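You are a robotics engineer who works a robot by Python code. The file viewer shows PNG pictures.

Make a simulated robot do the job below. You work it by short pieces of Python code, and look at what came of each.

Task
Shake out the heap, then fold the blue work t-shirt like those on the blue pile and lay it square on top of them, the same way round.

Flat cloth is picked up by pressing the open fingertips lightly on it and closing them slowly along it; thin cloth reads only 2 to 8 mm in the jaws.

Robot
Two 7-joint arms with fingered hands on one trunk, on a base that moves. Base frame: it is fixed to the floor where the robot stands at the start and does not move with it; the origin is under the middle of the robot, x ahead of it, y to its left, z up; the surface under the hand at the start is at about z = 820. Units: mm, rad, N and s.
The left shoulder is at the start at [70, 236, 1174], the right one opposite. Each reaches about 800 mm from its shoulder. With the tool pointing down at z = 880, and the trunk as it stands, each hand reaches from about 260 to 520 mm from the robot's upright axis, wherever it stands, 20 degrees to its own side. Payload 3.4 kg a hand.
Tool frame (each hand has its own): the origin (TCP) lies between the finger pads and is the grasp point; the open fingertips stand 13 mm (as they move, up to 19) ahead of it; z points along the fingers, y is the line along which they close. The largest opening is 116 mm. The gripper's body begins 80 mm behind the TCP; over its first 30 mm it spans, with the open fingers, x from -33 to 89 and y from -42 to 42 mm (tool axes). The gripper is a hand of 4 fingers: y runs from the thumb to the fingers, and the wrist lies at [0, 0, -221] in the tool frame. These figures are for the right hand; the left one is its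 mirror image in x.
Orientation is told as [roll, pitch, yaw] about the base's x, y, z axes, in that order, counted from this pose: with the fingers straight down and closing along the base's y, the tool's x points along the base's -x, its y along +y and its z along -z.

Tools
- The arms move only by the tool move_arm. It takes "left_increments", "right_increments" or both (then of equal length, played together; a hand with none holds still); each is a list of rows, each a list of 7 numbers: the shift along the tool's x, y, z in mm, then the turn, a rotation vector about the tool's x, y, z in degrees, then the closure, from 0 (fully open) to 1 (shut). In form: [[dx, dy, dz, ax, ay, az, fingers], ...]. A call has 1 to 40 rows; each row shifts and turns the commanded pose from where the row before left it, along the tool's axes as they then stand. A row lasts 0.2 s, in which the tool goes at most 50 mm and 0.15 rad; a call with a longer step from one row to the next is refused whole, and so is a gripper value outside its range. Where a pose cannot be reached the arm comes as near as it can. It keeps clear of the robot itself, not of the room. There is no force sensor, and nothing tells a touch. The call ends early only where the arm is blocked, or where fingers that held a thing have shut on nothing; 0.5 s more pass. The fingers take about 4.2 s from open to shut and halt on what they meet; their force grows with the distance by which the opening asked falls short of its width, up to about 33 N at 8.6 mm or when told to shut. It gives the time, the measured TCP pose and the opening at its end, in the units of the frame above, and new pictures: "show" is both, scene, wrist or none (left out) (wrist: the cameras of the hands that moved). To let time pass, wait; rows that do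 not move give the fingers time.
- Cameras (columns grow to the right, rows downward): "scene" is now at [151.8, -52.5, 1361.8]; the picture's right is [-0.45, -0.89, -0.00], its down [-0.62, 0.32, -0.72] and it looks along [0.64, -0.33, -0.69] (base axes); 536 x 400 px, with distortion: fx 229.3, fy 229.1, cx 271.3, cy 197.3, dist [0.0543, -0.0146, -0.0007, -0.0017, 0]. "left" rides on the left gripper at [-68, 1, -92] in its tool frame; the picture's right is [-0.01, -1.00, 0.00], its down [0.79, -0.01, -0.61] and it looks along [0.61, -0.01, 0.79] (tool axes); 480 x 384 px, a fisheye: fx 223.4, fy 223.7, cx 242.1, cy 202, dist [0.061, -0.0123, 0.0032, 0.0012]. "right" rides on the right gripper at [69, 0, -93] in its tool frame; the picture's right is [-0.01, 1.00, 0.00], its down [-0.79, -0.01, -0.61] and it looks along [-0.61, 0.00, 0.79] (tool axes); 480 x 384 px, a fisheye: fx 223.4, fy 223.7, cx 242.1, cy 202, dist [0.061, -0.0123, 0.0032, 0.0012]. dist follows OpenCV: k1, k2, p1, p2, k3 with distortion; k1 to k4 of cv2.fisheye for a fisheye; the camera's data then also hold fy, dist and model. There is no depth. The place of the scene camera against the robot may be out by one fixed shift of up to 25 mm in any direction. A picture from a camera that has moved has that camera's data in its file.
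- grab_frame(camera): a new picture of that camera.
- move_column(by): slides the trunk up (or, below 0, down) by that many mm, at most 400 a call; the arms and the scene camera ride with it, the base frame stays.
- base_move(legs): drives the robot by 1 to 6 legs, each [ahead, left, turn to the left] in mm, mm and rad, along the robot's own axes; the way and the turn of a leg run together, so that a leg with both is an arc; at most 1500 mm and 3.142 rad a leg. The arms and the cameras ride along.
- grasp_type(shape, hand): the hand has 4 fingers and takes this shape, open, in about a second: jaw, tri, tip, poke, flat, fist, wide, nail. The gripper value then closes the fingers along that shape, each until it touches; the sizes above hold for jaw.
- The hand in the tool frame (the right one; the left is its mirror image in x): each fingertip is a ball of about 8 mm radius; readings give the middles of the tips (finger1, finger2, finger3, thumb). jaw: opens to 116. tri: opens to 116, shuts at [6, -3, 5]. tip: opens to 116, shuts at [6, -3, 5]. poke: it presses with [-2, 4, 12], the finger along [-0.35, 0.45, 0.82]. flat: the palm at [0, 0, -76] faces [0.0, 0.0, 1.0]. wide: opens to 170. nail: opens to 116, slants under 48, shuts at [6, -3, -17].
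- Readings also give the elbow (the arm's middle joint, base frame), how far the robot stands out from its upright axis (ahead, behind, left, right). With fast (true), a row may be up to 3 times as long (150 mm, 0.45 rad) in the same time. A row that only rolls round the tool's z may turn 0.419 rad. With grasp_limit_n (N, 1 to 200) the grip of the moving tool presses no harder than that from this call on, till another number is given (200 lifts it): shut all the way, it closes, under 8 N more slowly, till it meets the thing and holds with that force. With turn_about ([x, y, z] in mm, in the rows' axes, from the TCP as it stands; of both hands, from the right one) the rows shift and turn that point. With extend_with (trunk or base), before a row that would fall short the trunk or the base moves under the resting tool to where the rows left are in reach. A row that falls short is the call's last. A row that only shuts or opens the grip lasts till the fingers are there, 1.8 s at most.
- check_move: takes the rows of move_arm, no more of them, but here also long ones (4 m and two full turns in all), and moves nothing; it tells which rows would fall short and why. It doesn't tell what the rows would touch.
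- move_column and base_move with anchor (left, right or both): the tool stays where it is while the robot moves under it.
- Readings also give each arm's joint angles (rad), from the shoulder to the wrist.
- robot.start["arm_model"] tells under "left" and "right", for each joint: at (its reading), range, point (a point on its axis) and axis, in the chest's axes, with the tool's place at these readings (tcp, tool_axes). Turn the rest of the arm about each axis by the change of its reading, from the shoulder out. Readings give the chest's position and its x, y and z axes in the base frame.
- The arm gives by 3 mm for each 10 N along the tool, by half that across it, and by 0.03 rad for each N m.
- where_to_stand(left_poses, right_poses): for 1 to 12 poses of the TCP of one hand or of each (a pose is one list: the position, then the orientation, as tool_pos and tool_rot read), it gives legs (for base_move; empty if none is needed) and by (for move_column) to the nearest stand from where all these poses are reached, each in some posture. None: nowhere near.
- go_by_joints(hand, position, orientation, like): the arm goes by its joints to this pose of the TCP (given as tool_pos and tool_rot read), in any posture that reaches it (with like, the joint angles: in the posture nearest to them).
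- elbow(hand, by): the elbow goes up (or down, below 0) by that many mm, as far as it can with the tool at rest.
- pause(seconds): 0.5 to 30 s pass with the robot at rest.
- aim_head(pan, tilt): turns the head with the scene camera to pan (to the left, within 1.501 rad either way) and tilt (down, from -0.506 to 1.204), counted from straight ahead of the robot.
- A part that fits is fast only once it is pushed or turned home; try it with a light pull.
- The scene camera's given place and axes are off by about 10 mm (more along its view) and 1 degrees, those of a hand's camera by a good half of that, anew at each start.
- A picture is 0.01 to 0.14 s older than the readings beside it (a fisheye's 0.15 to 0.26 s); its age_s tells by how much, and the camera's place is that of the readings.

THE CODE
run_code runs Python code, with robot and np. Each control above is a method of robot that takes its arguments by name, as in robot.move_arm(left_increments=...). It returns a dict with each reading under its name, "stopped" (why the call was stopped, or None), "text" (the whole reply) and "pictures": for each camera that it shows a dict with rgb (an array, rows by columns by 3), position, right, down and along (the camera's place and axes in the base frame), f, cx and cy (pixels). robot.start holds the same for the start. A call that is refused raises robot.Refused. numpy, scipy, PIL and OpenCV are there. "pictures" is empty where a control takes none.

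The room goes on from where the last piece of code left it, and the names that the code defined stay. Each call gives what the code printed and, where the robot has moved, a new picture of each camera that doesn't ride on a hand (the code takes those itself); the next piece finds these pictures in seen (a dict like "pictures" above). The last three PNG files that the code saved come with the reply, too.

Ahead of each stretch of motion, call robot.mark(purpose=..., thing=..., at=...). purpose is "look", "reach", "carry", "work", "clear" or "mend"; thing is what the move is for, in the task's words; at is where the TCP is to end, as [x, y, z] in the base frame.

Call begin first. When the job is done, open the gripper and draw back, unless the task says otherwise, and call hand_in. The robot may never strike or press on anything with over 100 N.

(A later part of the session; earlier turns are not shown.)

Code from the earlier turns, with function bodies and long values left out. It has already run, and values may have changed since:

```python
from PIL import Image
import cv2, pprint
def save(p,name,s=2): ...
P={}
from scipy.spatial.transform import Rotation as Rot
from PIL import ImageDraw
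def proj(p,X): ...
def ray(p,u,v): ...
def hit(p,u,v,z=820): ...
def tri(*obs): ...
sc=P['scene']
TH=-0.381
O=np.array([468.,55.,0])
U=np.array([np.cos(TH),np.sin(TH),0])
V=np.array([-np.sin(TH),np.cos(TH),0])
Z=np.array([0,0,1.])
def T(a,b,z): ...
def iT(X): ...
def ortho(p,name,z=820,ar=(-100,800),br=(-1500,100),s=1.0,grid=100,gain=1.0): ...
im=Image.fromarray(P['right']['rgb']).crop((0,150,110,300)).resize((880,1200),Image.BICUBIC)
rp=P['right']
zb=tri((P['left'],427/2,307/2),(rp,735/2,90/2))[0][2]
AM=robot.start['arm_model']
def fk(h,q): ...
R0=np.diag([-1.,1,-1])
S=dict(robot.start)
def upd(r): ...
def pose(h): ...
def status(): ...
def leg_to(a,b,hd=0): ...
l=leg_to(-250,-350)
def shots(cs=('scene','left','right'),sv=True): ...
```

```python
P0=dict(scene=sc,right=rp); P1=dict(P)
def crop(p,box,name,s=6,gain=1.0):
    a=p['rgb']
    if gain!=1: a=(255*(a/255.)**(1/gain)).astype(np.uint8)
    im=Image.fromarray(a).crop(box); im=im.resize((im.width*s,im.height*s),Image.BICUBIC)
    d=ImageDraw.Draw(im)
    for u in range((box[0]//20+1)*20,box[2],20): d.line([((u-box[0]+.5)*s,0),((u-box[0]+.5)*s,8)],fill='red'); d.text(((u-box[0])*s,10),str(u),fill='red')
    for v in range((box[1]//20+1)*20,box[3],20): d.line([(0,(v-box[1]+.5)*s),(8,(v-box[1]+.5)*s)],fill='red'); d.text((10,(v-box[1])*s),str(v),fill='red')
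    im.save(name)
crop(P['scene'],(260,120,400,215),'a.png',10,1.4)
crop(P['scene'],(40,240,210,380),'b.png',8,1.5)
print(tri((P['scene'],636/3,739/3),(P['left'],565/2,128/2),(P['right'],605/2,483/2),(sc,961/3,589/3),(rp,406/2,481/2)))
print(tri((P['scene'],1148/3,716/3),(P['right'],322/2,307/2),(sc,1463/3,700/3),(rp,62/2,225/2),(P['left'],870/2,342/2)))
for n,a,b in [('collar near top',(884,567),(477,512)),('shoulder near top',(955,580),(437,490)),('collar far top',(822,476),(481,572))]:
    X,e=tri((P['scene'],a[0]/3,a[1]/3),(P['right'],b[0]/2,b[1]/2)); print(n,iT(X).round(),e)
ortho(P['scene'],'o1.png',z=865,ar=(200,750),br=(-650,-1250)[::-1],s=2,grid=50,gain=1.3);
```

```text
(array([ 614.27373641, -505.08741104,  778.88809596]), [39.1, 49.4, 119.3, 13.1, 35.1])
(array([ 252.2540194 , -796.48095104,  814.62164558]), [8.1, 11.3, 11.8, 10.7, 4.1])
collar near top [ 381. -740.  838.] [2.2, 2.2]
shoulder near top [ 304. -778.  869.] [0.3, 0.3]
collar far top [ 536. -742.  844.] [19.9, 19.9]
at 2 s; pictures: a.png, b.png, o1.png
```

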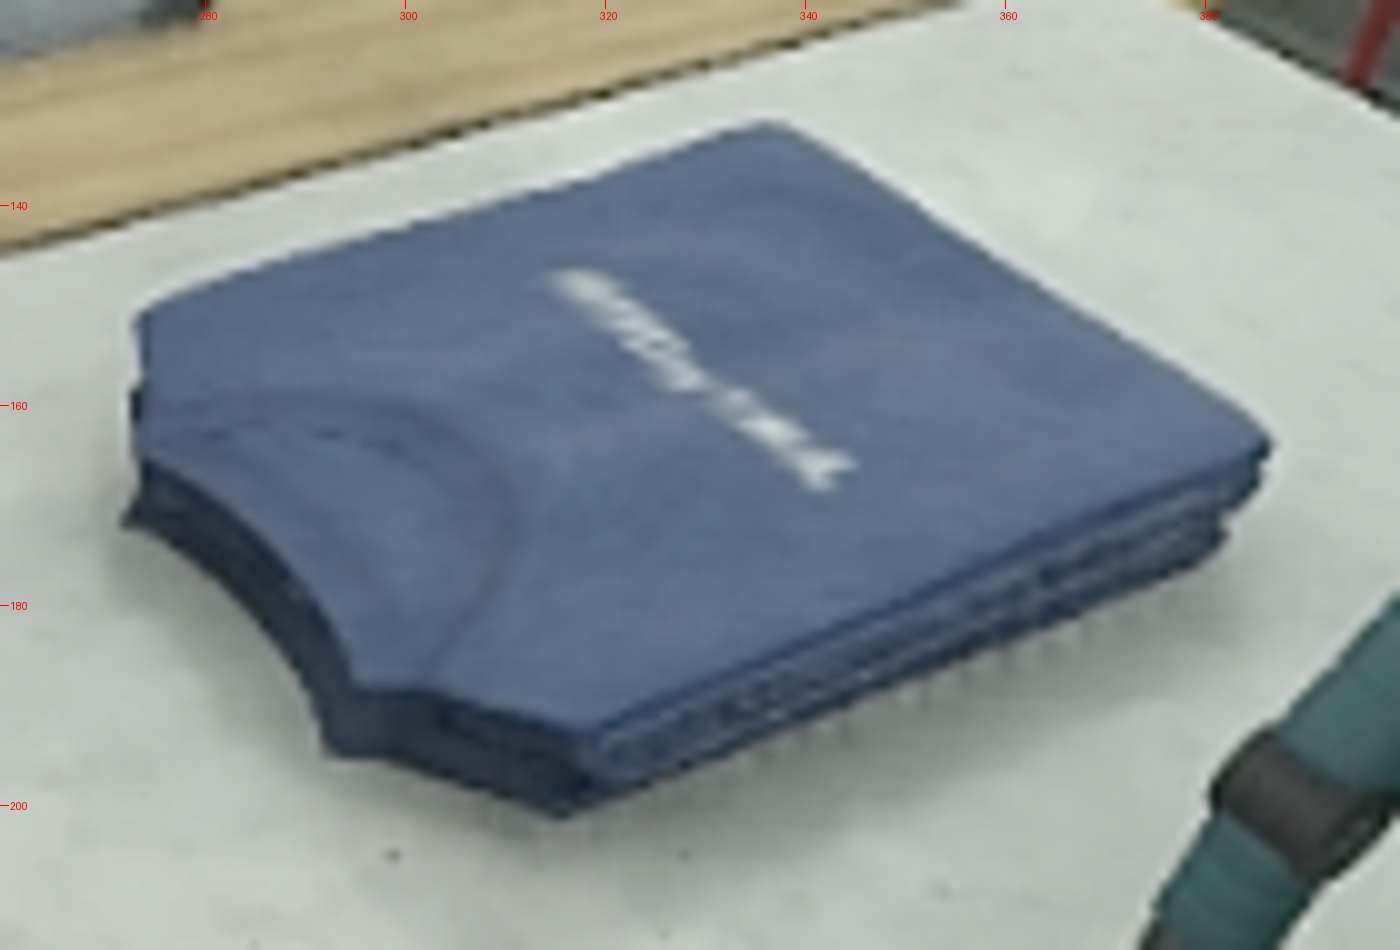

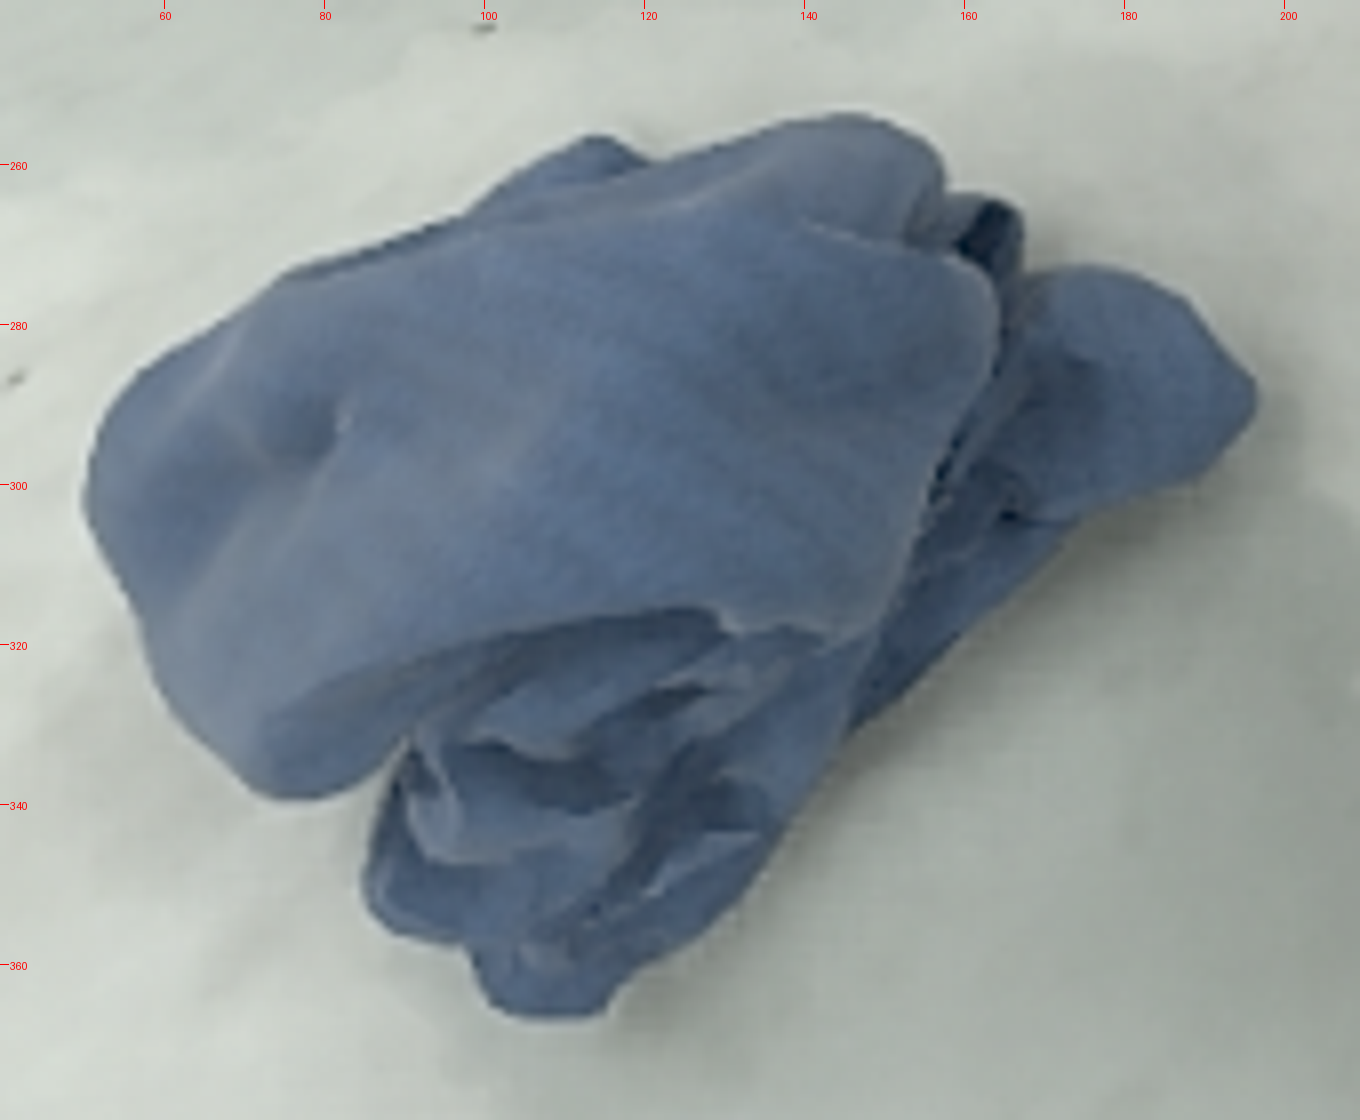

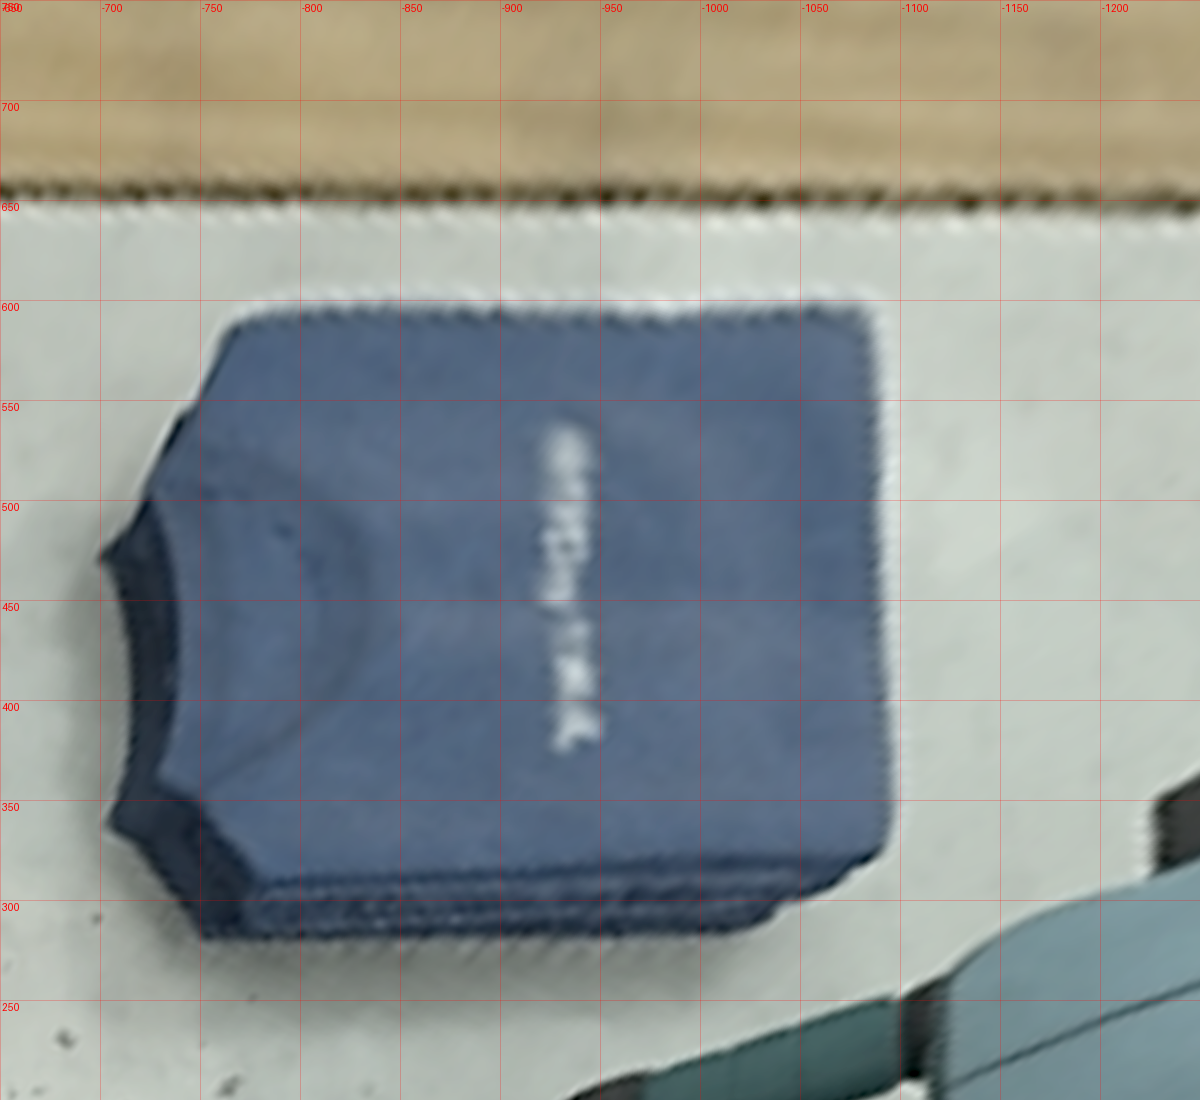

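```python
crop(P['left'],(85,15,260,190),'a.png',7,1.5)
crop(P0['scene'],(210,170,320,255),'b.png',10,1.7)
crop(P0['right'],(235,205,345,305),'c.png',10,1.6)
for n,obs in dict(lobe=[(P['scene'],196,289),(P['left'],245,124),(sc,309,218),(rp,246,219)],
  far=[(P['scene'],114,256),(P['left'],149,28)], near=[(P['scene'],108,366),(sc,252,243),(P['right'],460,172)],
  dimple=[(P['scene'],81,292),(sc,243,190)]).items():
    X,e=tri(*obs); print(n,iT(X).round(),e)
```

```text
lobe [ 198. -369.  833.] [9.9, 0.5, 6.0, 9.0]
far [ 373. -206.  836.] [7.4, 7.4]
near [ 143. -187.  808.] [14.2, 11.6, 12.5]
dimple [ 236. -180.  925.] [1.6, 1.6]
at 2 s; pictures: a.png, b.png, c.png
```

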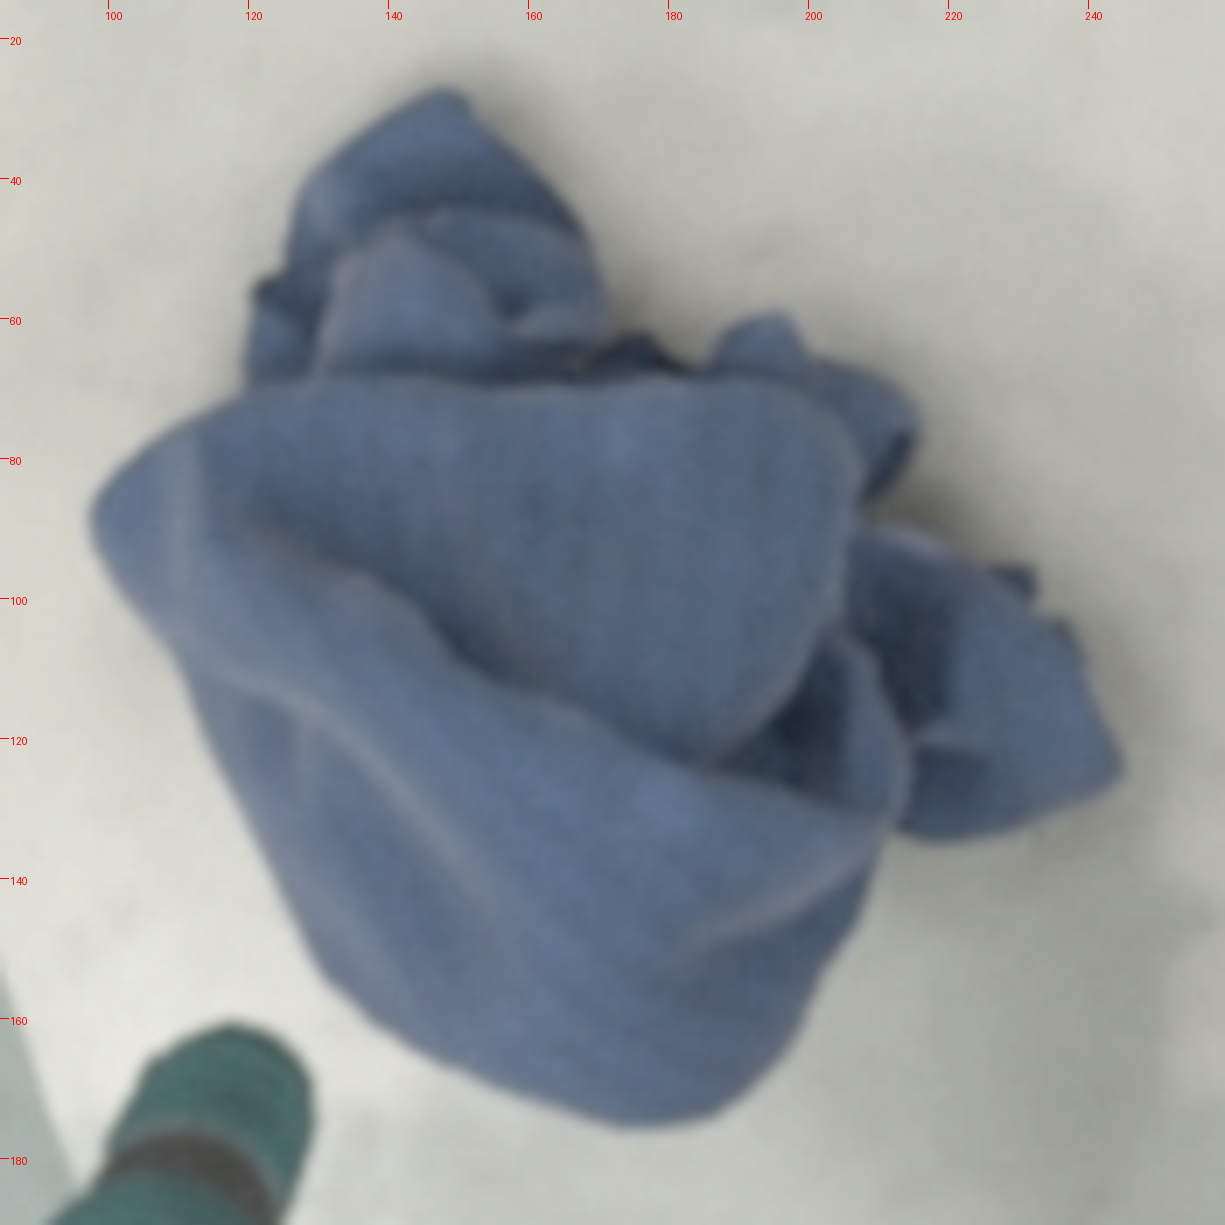

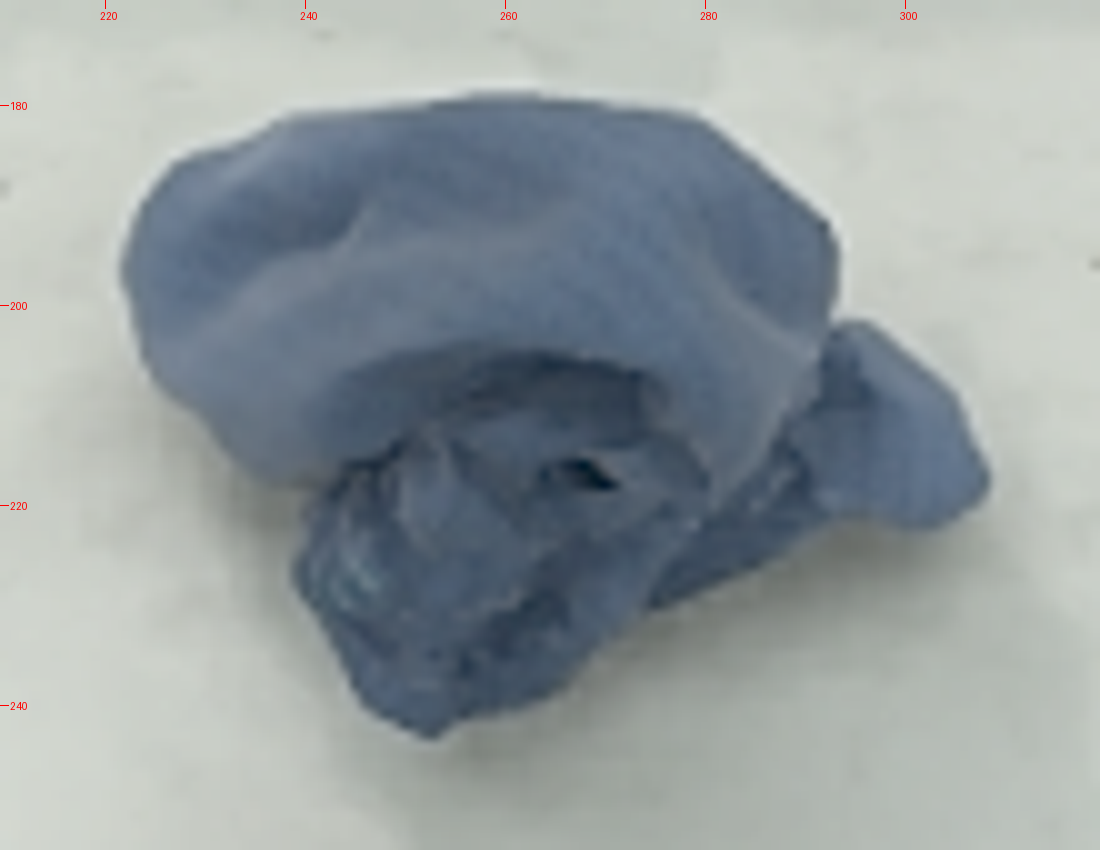

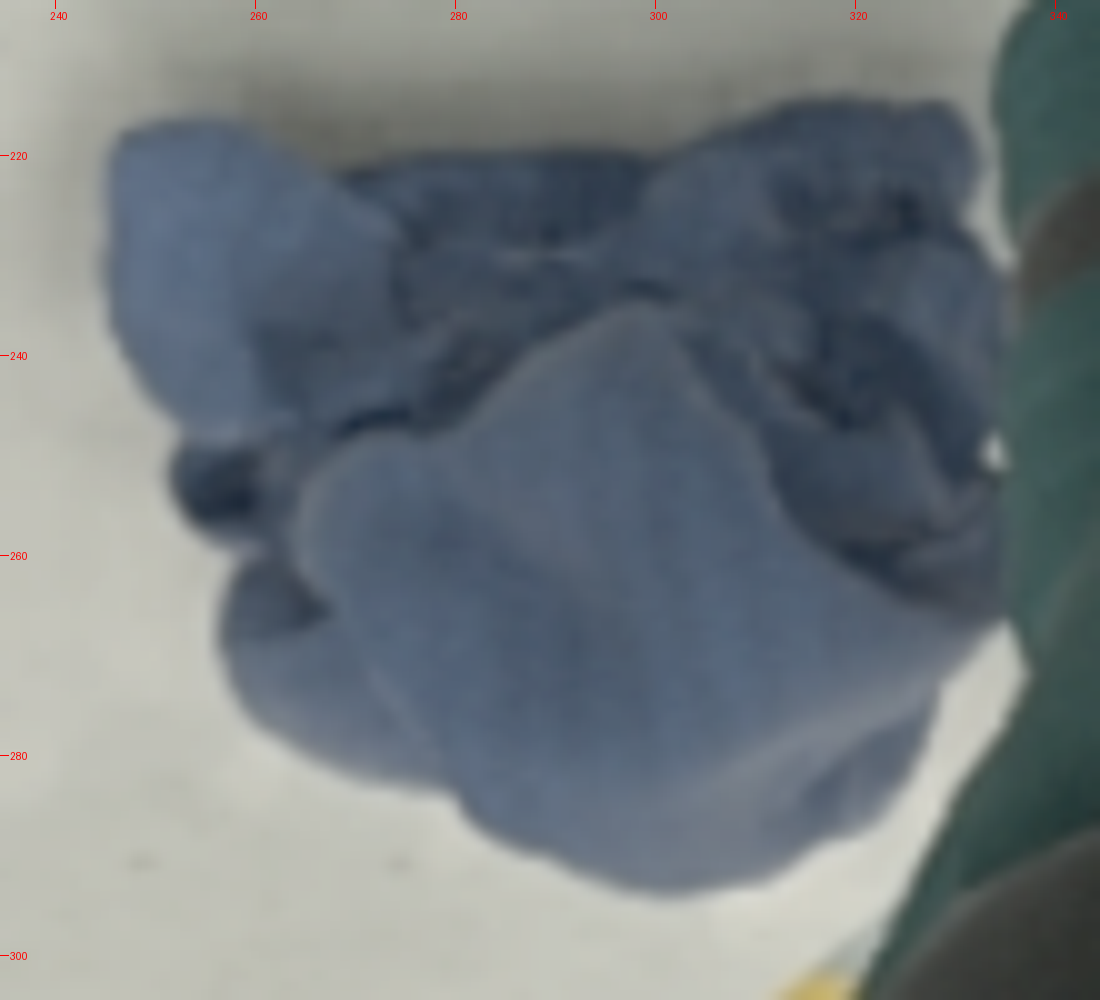

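```python
from scipy.interpolate import PchipInterpolator, CubicSpline
from scipy.spatial.transform import Slerp
MT=np.array([U,V,Z]).T   # table axes -> base
def ori(z,y):
    z=np.array(z,float); z/=np.linalg.norm(z); y=np.array(y,float); y-=z*(y@z); y/=np.linalg.norm(y)
    return MT@np.array([np.cross(y,z),y,z]).T
G={'left':0.,'right':0.}
def dense(h,wps,start=None):
    # wps: list of (table xyz or None, R or None, closure or None); returns function of s in [0,len(wps)]
    p,R=pose(h) if start is None else start[:2]; g=G[h] if start is None else start[2]
    ps=[p];Rs=[R];gs=[g]
    for w in wps:
        w=tuple(w)+(None,)*(3-len(w))
        ps.append(ps[-1] if w[0] is None else T(*w[0])); Rs.append(Rs[-1] if w[1] is None else w[1]); gs.append(gs[-1] if w[2] is None else w[2])
    return np.array(ps),Rot.from_matrix(np.array(Rs)),np.array(gs)
def plan(L=None,Rr=None,v=45,w=0.13,gr=0.06,ease=2.0,start={}):
    H={h:dense(h,x,start.get(h)) for h,x in(('left',L),('right',Rr)) if x is not None}
    n=len(next(iter(H.values()))[0])-1
    d=np.full(n,1e-2)
    for ps,Rs,gs in H.values():
        assert len(ps)==n+1
        d=np.maximum.reduce([d,np.linalg.norm(np.diff(ps,axis=0),axis=1)/v,(Rs[:-1].inv()*Rs[1:]).magnitude()/w,np.abs(np.diff(gs))/gr])
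    k=np.r_[0,np.cumsum(d)]; s=np.linspace(0,k[-1],2000); F={}
    cost=np.zeros(len(s)-1)
    for h,(ps,Rs,gs) in H.items():
        pp=PchipInterpolator(k,ps@MT)(s)@MT.T if n>1 else ps[0]+np.outer(s/k[-1],ps[1]-ps[0])
        rr=Slerp(k,Rs)(np.clip(s,0,k[-1])); gg=np.interp(s,k,gs); F[h]=(pp,rr,gg)
        cost=np.maximum.reduce([cost,np.linalg.norm(np.diff(pp,axis=0),axis=1)/v,(rr[:-1].inv()*rr[1:]).magnitude()/w,np.abs(np.diff(gg))/gr])
    c=np.r_[0,np.cumsum(cost+1e-9)]; N=int(np.ceil(c[-1]+ease*0.75))
    while True:
        sp=np.array([min(1,(i+1)/(ease+.5),(N-i)/(ease+.5)) for i in range(N)]) if ease else np.ones(N)
        if sp.sum()>=c[-1]: break
        N+=1
    ct=np.r_[0,np.cumsum(sp)]/sp.sum()*c[-1]; idx=np.clip(np.round(np.interp(ct,c,np.arange(len(s)))).astype(int),0,len(s)-1)
    out={}
    for h,(pp,rr,gg) in F.items():
        out[h]=rows_from(pp[idx],rr[idx].as_matrix(),gg[idx])
    return out
def rows_from(pp,RR,gg):
    rows=[]
    for i in range(1,len(pp)):
        dp=RR[i-1].T@(pp[i]-pp[i-1]); rv=np.degrees(Rot.from_matrix(RR[i-1].T@RR[i]).as_rotvec())
        rows.append([*map(float,dp),*map(float,rv),float(np.clip(gg[i],0,1))])
    return rows
def kw(pl): return {h+'_increments':r for h,r in pl.items()}
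def chk(pl):
    n=len(next(iter(pl.values()))); 
    r=robot.check_move(**kw({h:x[:40] for h,x in pl.items()})); print(n,'rows:',r['text'][:900]); return r
def run(pl,quiet=False,**k):
    n=len(next(iter(pl.values())))
    for i in range(0,n,40):
        part={h:x[i:i+40] for h,x in pl.items()}
        r=upd(robot.move_arm(**kw(part),show='none',**k))
        for h in part: G[h]=part[h][-1][6]
        if r['stopped']: print('STOPPED',r['text']); break
    if not quiet: status()
    return r
def grip(L=None,Rr=None,n=2,**k):
    pl={h:[[0,0,0,0,0,0,g]]*n for h,g in(('left',L),('right',Rr)) if g is not None}
    return run(pl,**k)
Rg=ori([0,0,-1],[1,0.15,0])
pl=plan(L=[((225,-348,930),Rg,0.15),((222,-342,838),Rg,0.15)],w=0.14)
chk(pl)
Rh=ori([0.45,-0.85,0.1],[0.85,0.45,0])
pl2=plan(L=[((222,-342,838),Rg,0.15),((230,-300,1050),Rg,0.15),((250,-330,1530),Rh,0.15)],v=150,w=0.45)
r=chk(pl2); print(r.keys())
```

```text
14 rows: every row is in reach
left fingertips at the last pose, as now bent (base frame): [[606.0, -376.0, 834.0], [615.0, -339.0, 834.0], [486.0, -309.0, 834.0], [477.0, -346.0, 834.0]]
11 rows: every row is in reach
left fingertips at the last pose, as now bent (base frame): [[642.0, -335.0, 1550.0], [642.0, -339.0, 1513.0], [511.0, -353.0, 1513.0], [511.0, -349.0, 1550.0]]
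dict_keys(['stopped', 'text', 'every row is in reach', 'left fingertips at the last pose, as now bent (base frame)', 'pictures'])
at 2 s; pictures: scene
```

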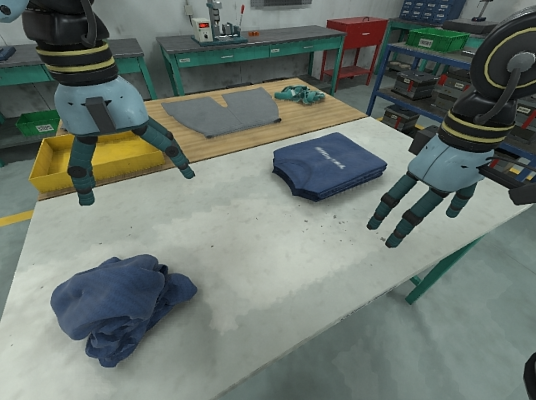

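```python
for uv in [(245,124),(238,101),(212,90),(215,134),(225,112)]: print(uv,iT(hit(P['left'],*uv,845)).round())
robot.mark(purpose='reach',thing='the heap (blue work t-shirt)',at=T(222,-342,838).tolist())
run(plan(L=[((225,-350,935),Rg,0.12)],w=0.14))
shots(('scene','left'))
```

```text
(245, 124) [ 202. -369.  845.]
(238, 101) [ 243. -357.  845.]
(212, 90) [ 262. -314.  845.]
(215, 134) [ 183. -316.  845.]
(225, 112) [ 223. -335.  845.]
t 5.1 base [-255. -353.] head 0.002 chest z 1172.9 stopped None
left [ 223.7 -348.3  935.9] z [ 0.  0. -1.] y [0.99 0.15 0.  ] w 101.9 q [ 1.73  0.24 -1.82  1.48 -1.4   1.38 -1.78] el [  88.  -78. 1210.]
right [  37.9 -728.9 1076.7] z [-0.  0. -1.] y [-0.  1.  0.] w 115.9 q [ 0.76  2.1  -0.46  2.31 -1.05  1.58  2.  ] el [-251. -832. 1282.]
at 5 s; pictures: scene, scene.png, left.png
```

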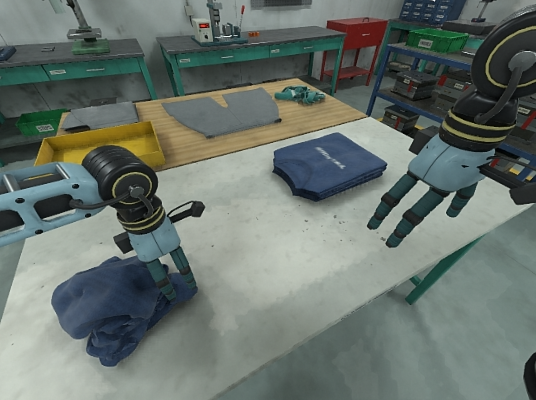

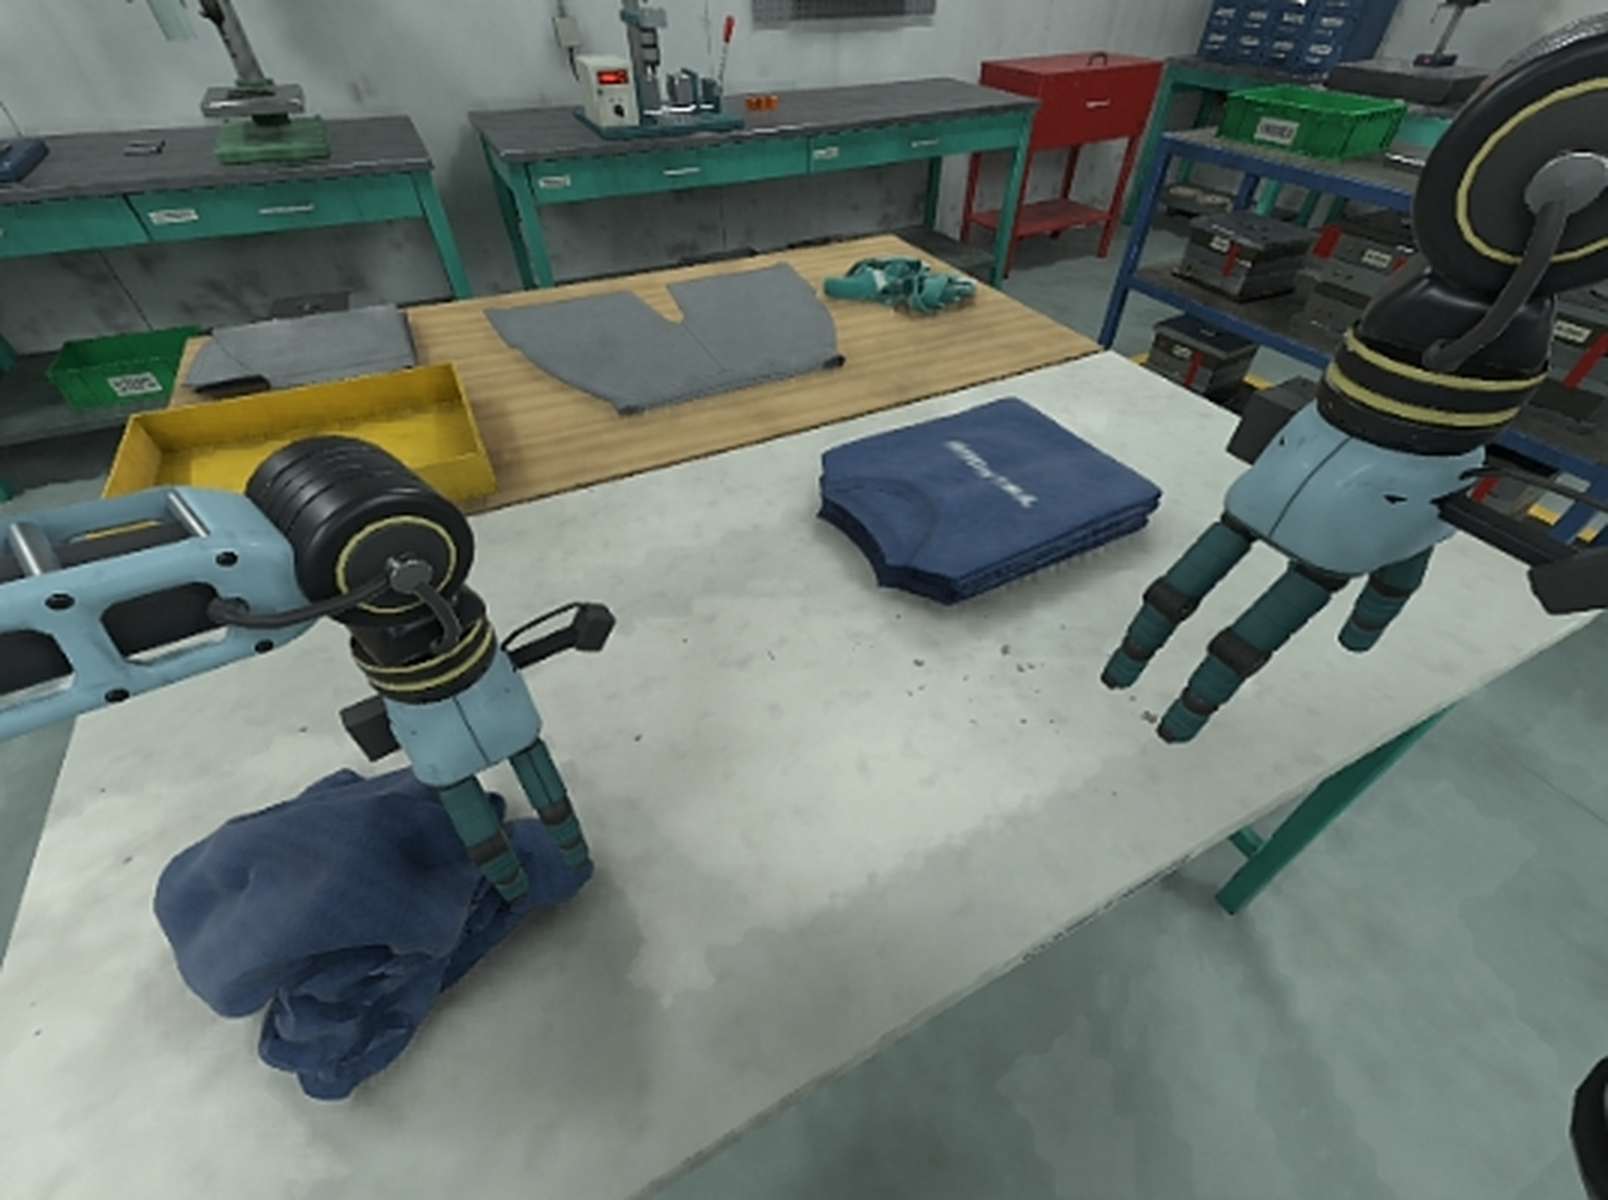

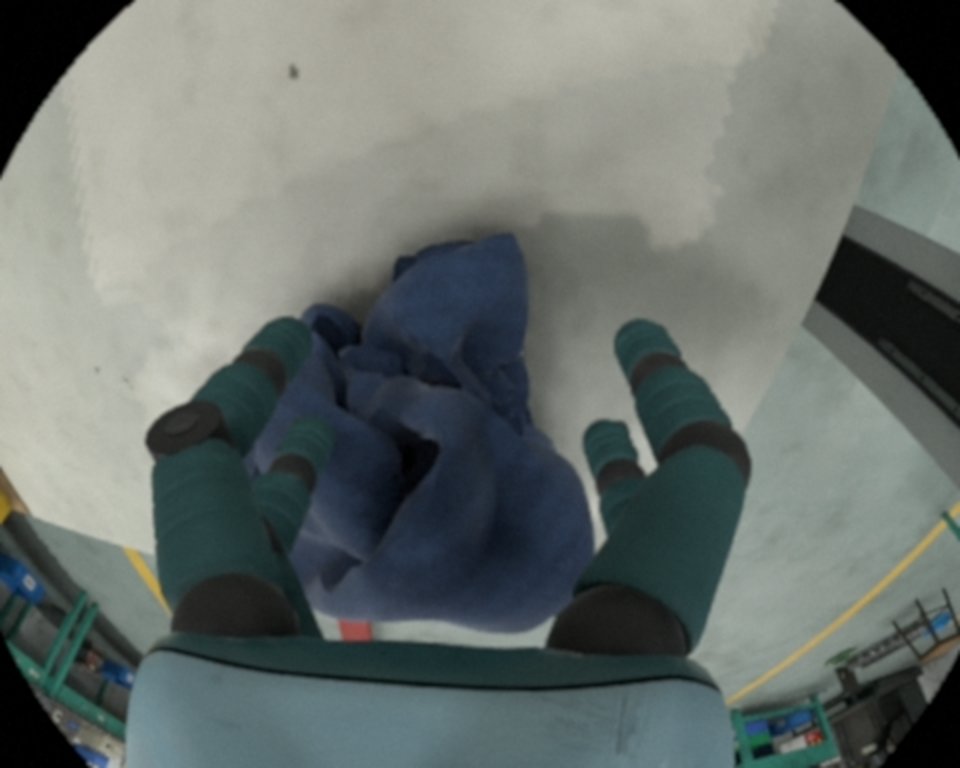

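```python
X,e=tri((P['left'],293/2,71/2),(P1['left'],565/2,128/2)); print('spot',iT(X).round(1),e)
X,e=tri((P['left'],513/2,236/2),(P1['left'],245,124)); print('tip',iT(X).round(1),e)
for uv in [(513,236),(398,262),(365,335),(527,330),(460,300)]: print(uv,iT(hit(P['left'],uv[0]/2,uv[1]/2,845)).round())
crop(P['left'],(140,100,300,230),'a.png',8,1.6)
```

```text
spot [ 306.2 -423.9  853.3] [1.6, 1.6]
tip [ 214.6 -371.1  873.9] [3.9, 3.9]
(513, 236) [ 215. -366.  845.]
(398, 262) [ 261. -347.  845.]
(365, 335) [ 274. -309.  845.]
(527, 330) [ 200. -323.  845.]
(460, 300) [ 232. -333.  845.]
at 5 s; pictures: a.png
```

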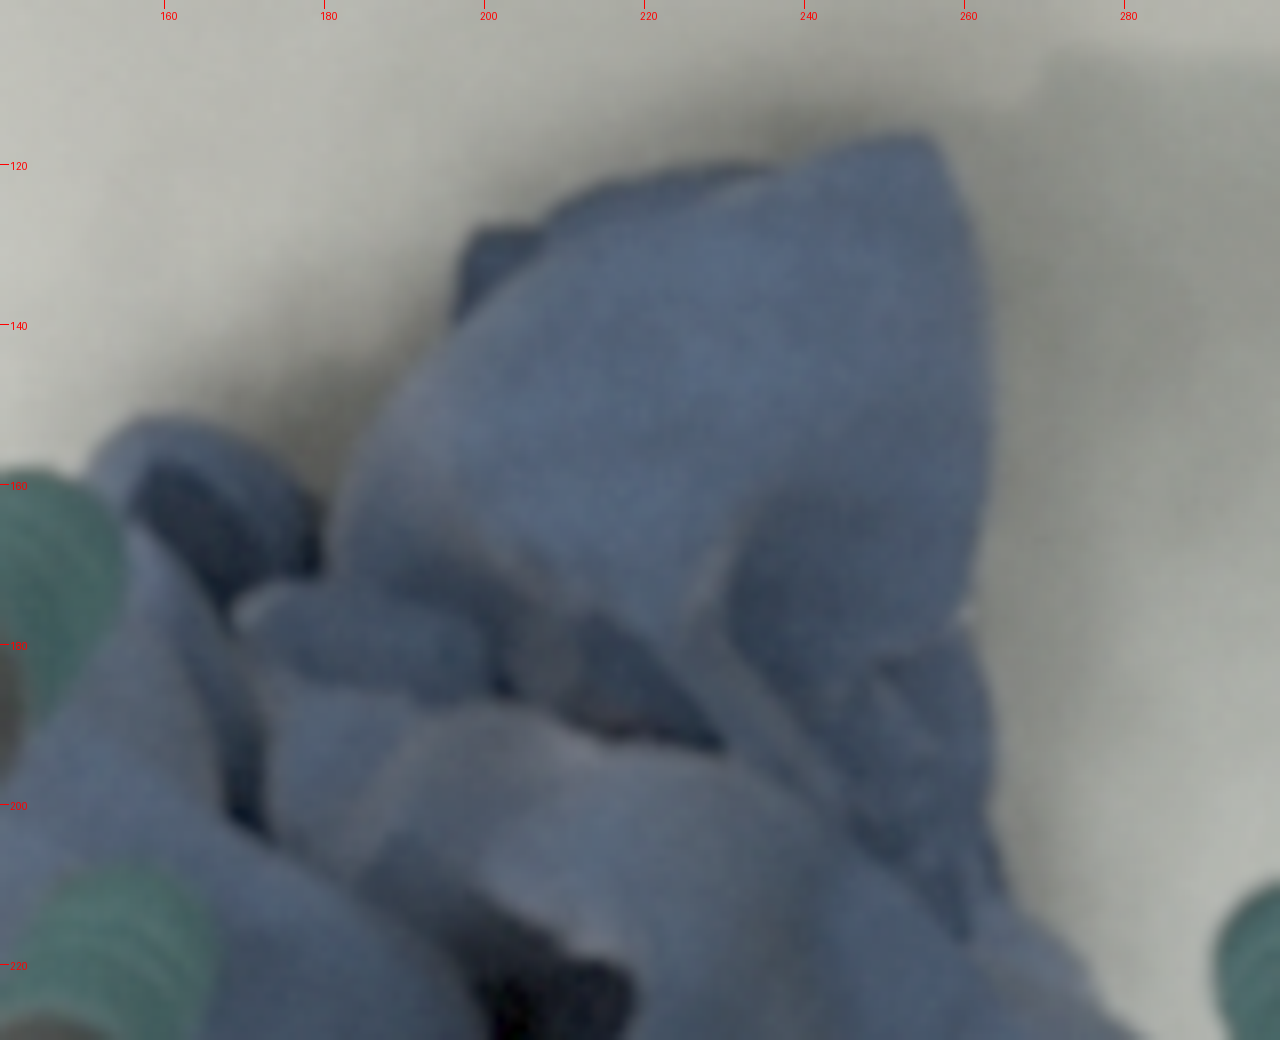

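```python
P2=dict(P)
run(plan(L=[((230,-341,880),Rg,0.12),((231,-339,840),Rg,0.12)],v=35,ease=1.5))
robot.mark(purpose='reach',thing='the heap (blue work t-shirt)',at=T(231,-339,840).tolist())
grip(L=1.0,n=3)
print(S['left_fingertips'])
shots(('left',))
```

```text
t 7.2 base [-255. -353.] head 0.002 chest z 1172.9 stopped None
left [ 230.8 -338.8  840.2] z [ 0.  0. -1.] y [0.99 0.14 0.  ] w 102.2 q [ 1.57  0.22 -1.91  1.4  -1.52  1.23 -1.82] el [  91.  -84. 1162.]
right [  37.8 -728.9 1076.7] z [-0.  0. -1.] y [-0.  1.  0.] w 115.9 q [ 0.76  2.1  -0.46  2.31 -1.05  1.58  2.  ] el [-251. -832. 1282.]
t 12.2 base [-255. -353.] head 0.002 chest z 1172.9 stopped None
left [ 230.7 -338.7  840.8] z [ 0.  0. -1.] y [0.99 0.14 0.  ] w 1.4 q [ 1.57  0.22 -1.91  1.4  -1.52  1.23 -1.82] el [  91.  -84. 1162.]
right [  37.7 -728.8 1076.7] z [-0.  0. -1.] y [-0.  1.  0.] w 115.9 q [ 0.76  2.1  -0.46  2.31 -1.05  1.58  2.  ] el [-250. -831. 1282.]
[[-19.2, 10.0, 4.1], [18.2, 12.9, 4.0], [18.7, -6.0, 4.9], [-17.1, -6.7, 4.1]]
at 12 s; pictures: scene, left.png
```

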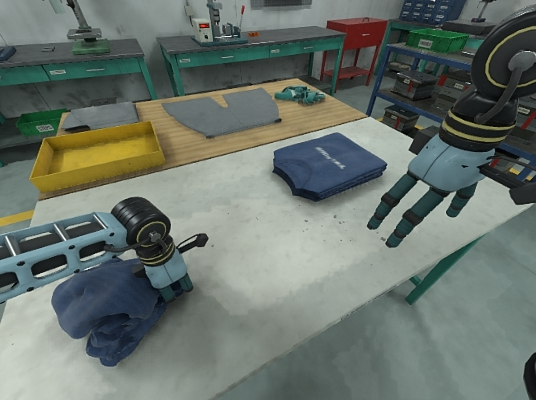

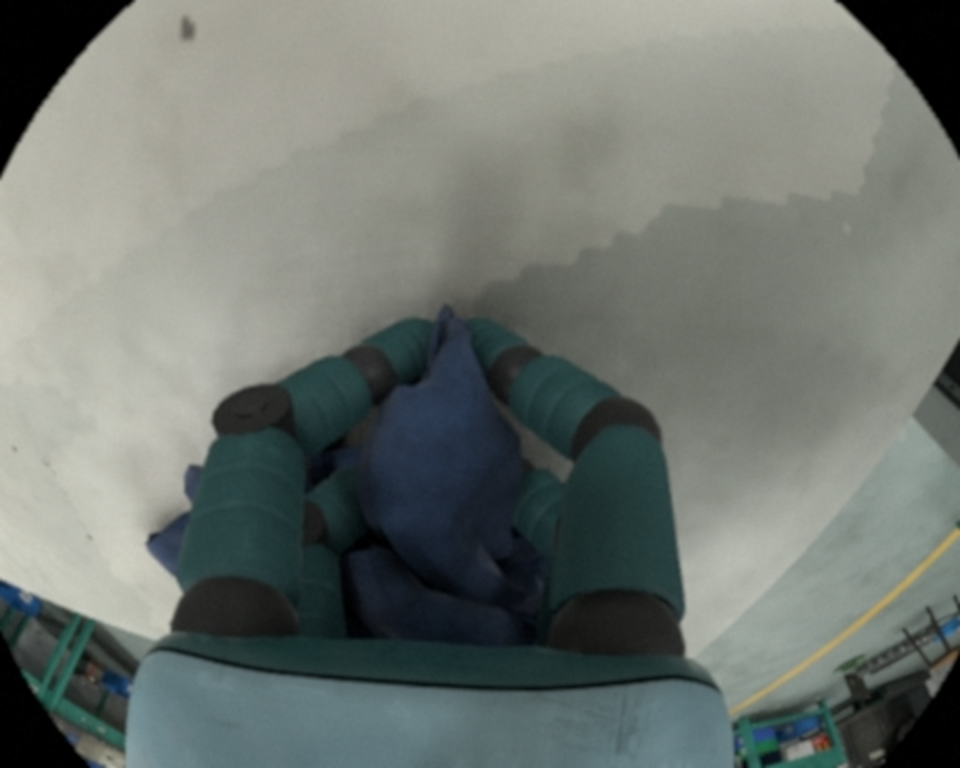

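```python
P3=dict(P)
X,e=tri((P['left'],187/2,28/2),(P2['left'],293/2,71/2)); print('spot',iT(X).round(1),e)
Rr1=ori([0.4,0.9,-0.15],[0.9,-0.4,0])
Rr0=ori([0.15,0.3,-0.9],[0.6,0.6,0])
pl=plan(L=[((232,-310,1060),Rg),((250,-330,1530),Rh)],Rr=[((50,-735,1085),Rr0),((90,-720,1090),Rr1)],v=48,w=0.14)
r=chk(pl)
if 'every row is in reach' in r['text']:
    robot.mark(purpose='work',thing='lift the heap to shake it out',at=T(250,-330,1790).tolist())
    run(pl)
    r=upd(robot.move_column(by=255)); status()
    r=upd(robot.aim_head(pan=0.05,tilt=0.6))
    shots()
```

```text
spot [ 322.  -424.3  812.9] [0.3, 0.3]
21 rows: every row is in reach
left fingertips at the last pose, as now bent (base frame): [[588.0, -343.0, 1549.0], [591.0, -347.0, 1511.0], [573.0, -350.0, 1511.0], [572.0, -345.0, 1548.0]]
right fingertips at the last pose, as now bent (base frame): [[335.0, -687.0, 1109.0], [331.0, -691.0, 1071.0], [239.0, -597.0, 1071.0], [243.0, -593.0, 1108.0]]
t 17.7 base [-255. -353.] head 0.002 chest z 1172.8 stopped None
left [ 250.3 -327.4 1529.4] z [ 0.47 -0.88  0.1 ] y [ 0.88  0.47 -0.  ] w 1.4 q [ 2.07  0.7  -1.13  1.47 -1.07  0.64 -1.63] el [  11.   39. 1291.]
right [  89.3 -718.7 1090.4] z [ 0.4   0.91 -0.15] y [ 0.92 -0.4   0.  ] w 115.9 q [ 0.88  2.11 -1.33  1.92  0.18  1.31  2.7 ] el [-266. -838. 1252.]
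t 21.4 base [-255. -353.] head 0.002 chest z 1427.8 stopped None
left [ 251.1 -327.4 1783.6] z [ 0.47 -0.88  0.1 ] y [ 0.88  0.47 -0.  ] w 1.4 q [ 2.06  0.7  -1.13  1.48 -1.08  0.64 -1.62] el [  12.   39. 1546.]
right [  89.3 -718.8 1344.7] z [ 0.4   0.9  -0.15] y [ 0.91 -0.4   0.  ] w 115.9 q [ 0.87  2.11 -1.33  1.92  0.18  1.31  2.7 ] el [-266. -838. 1508.]
at 23 s; pictures: scene, scene.png, left.png, right.png
```

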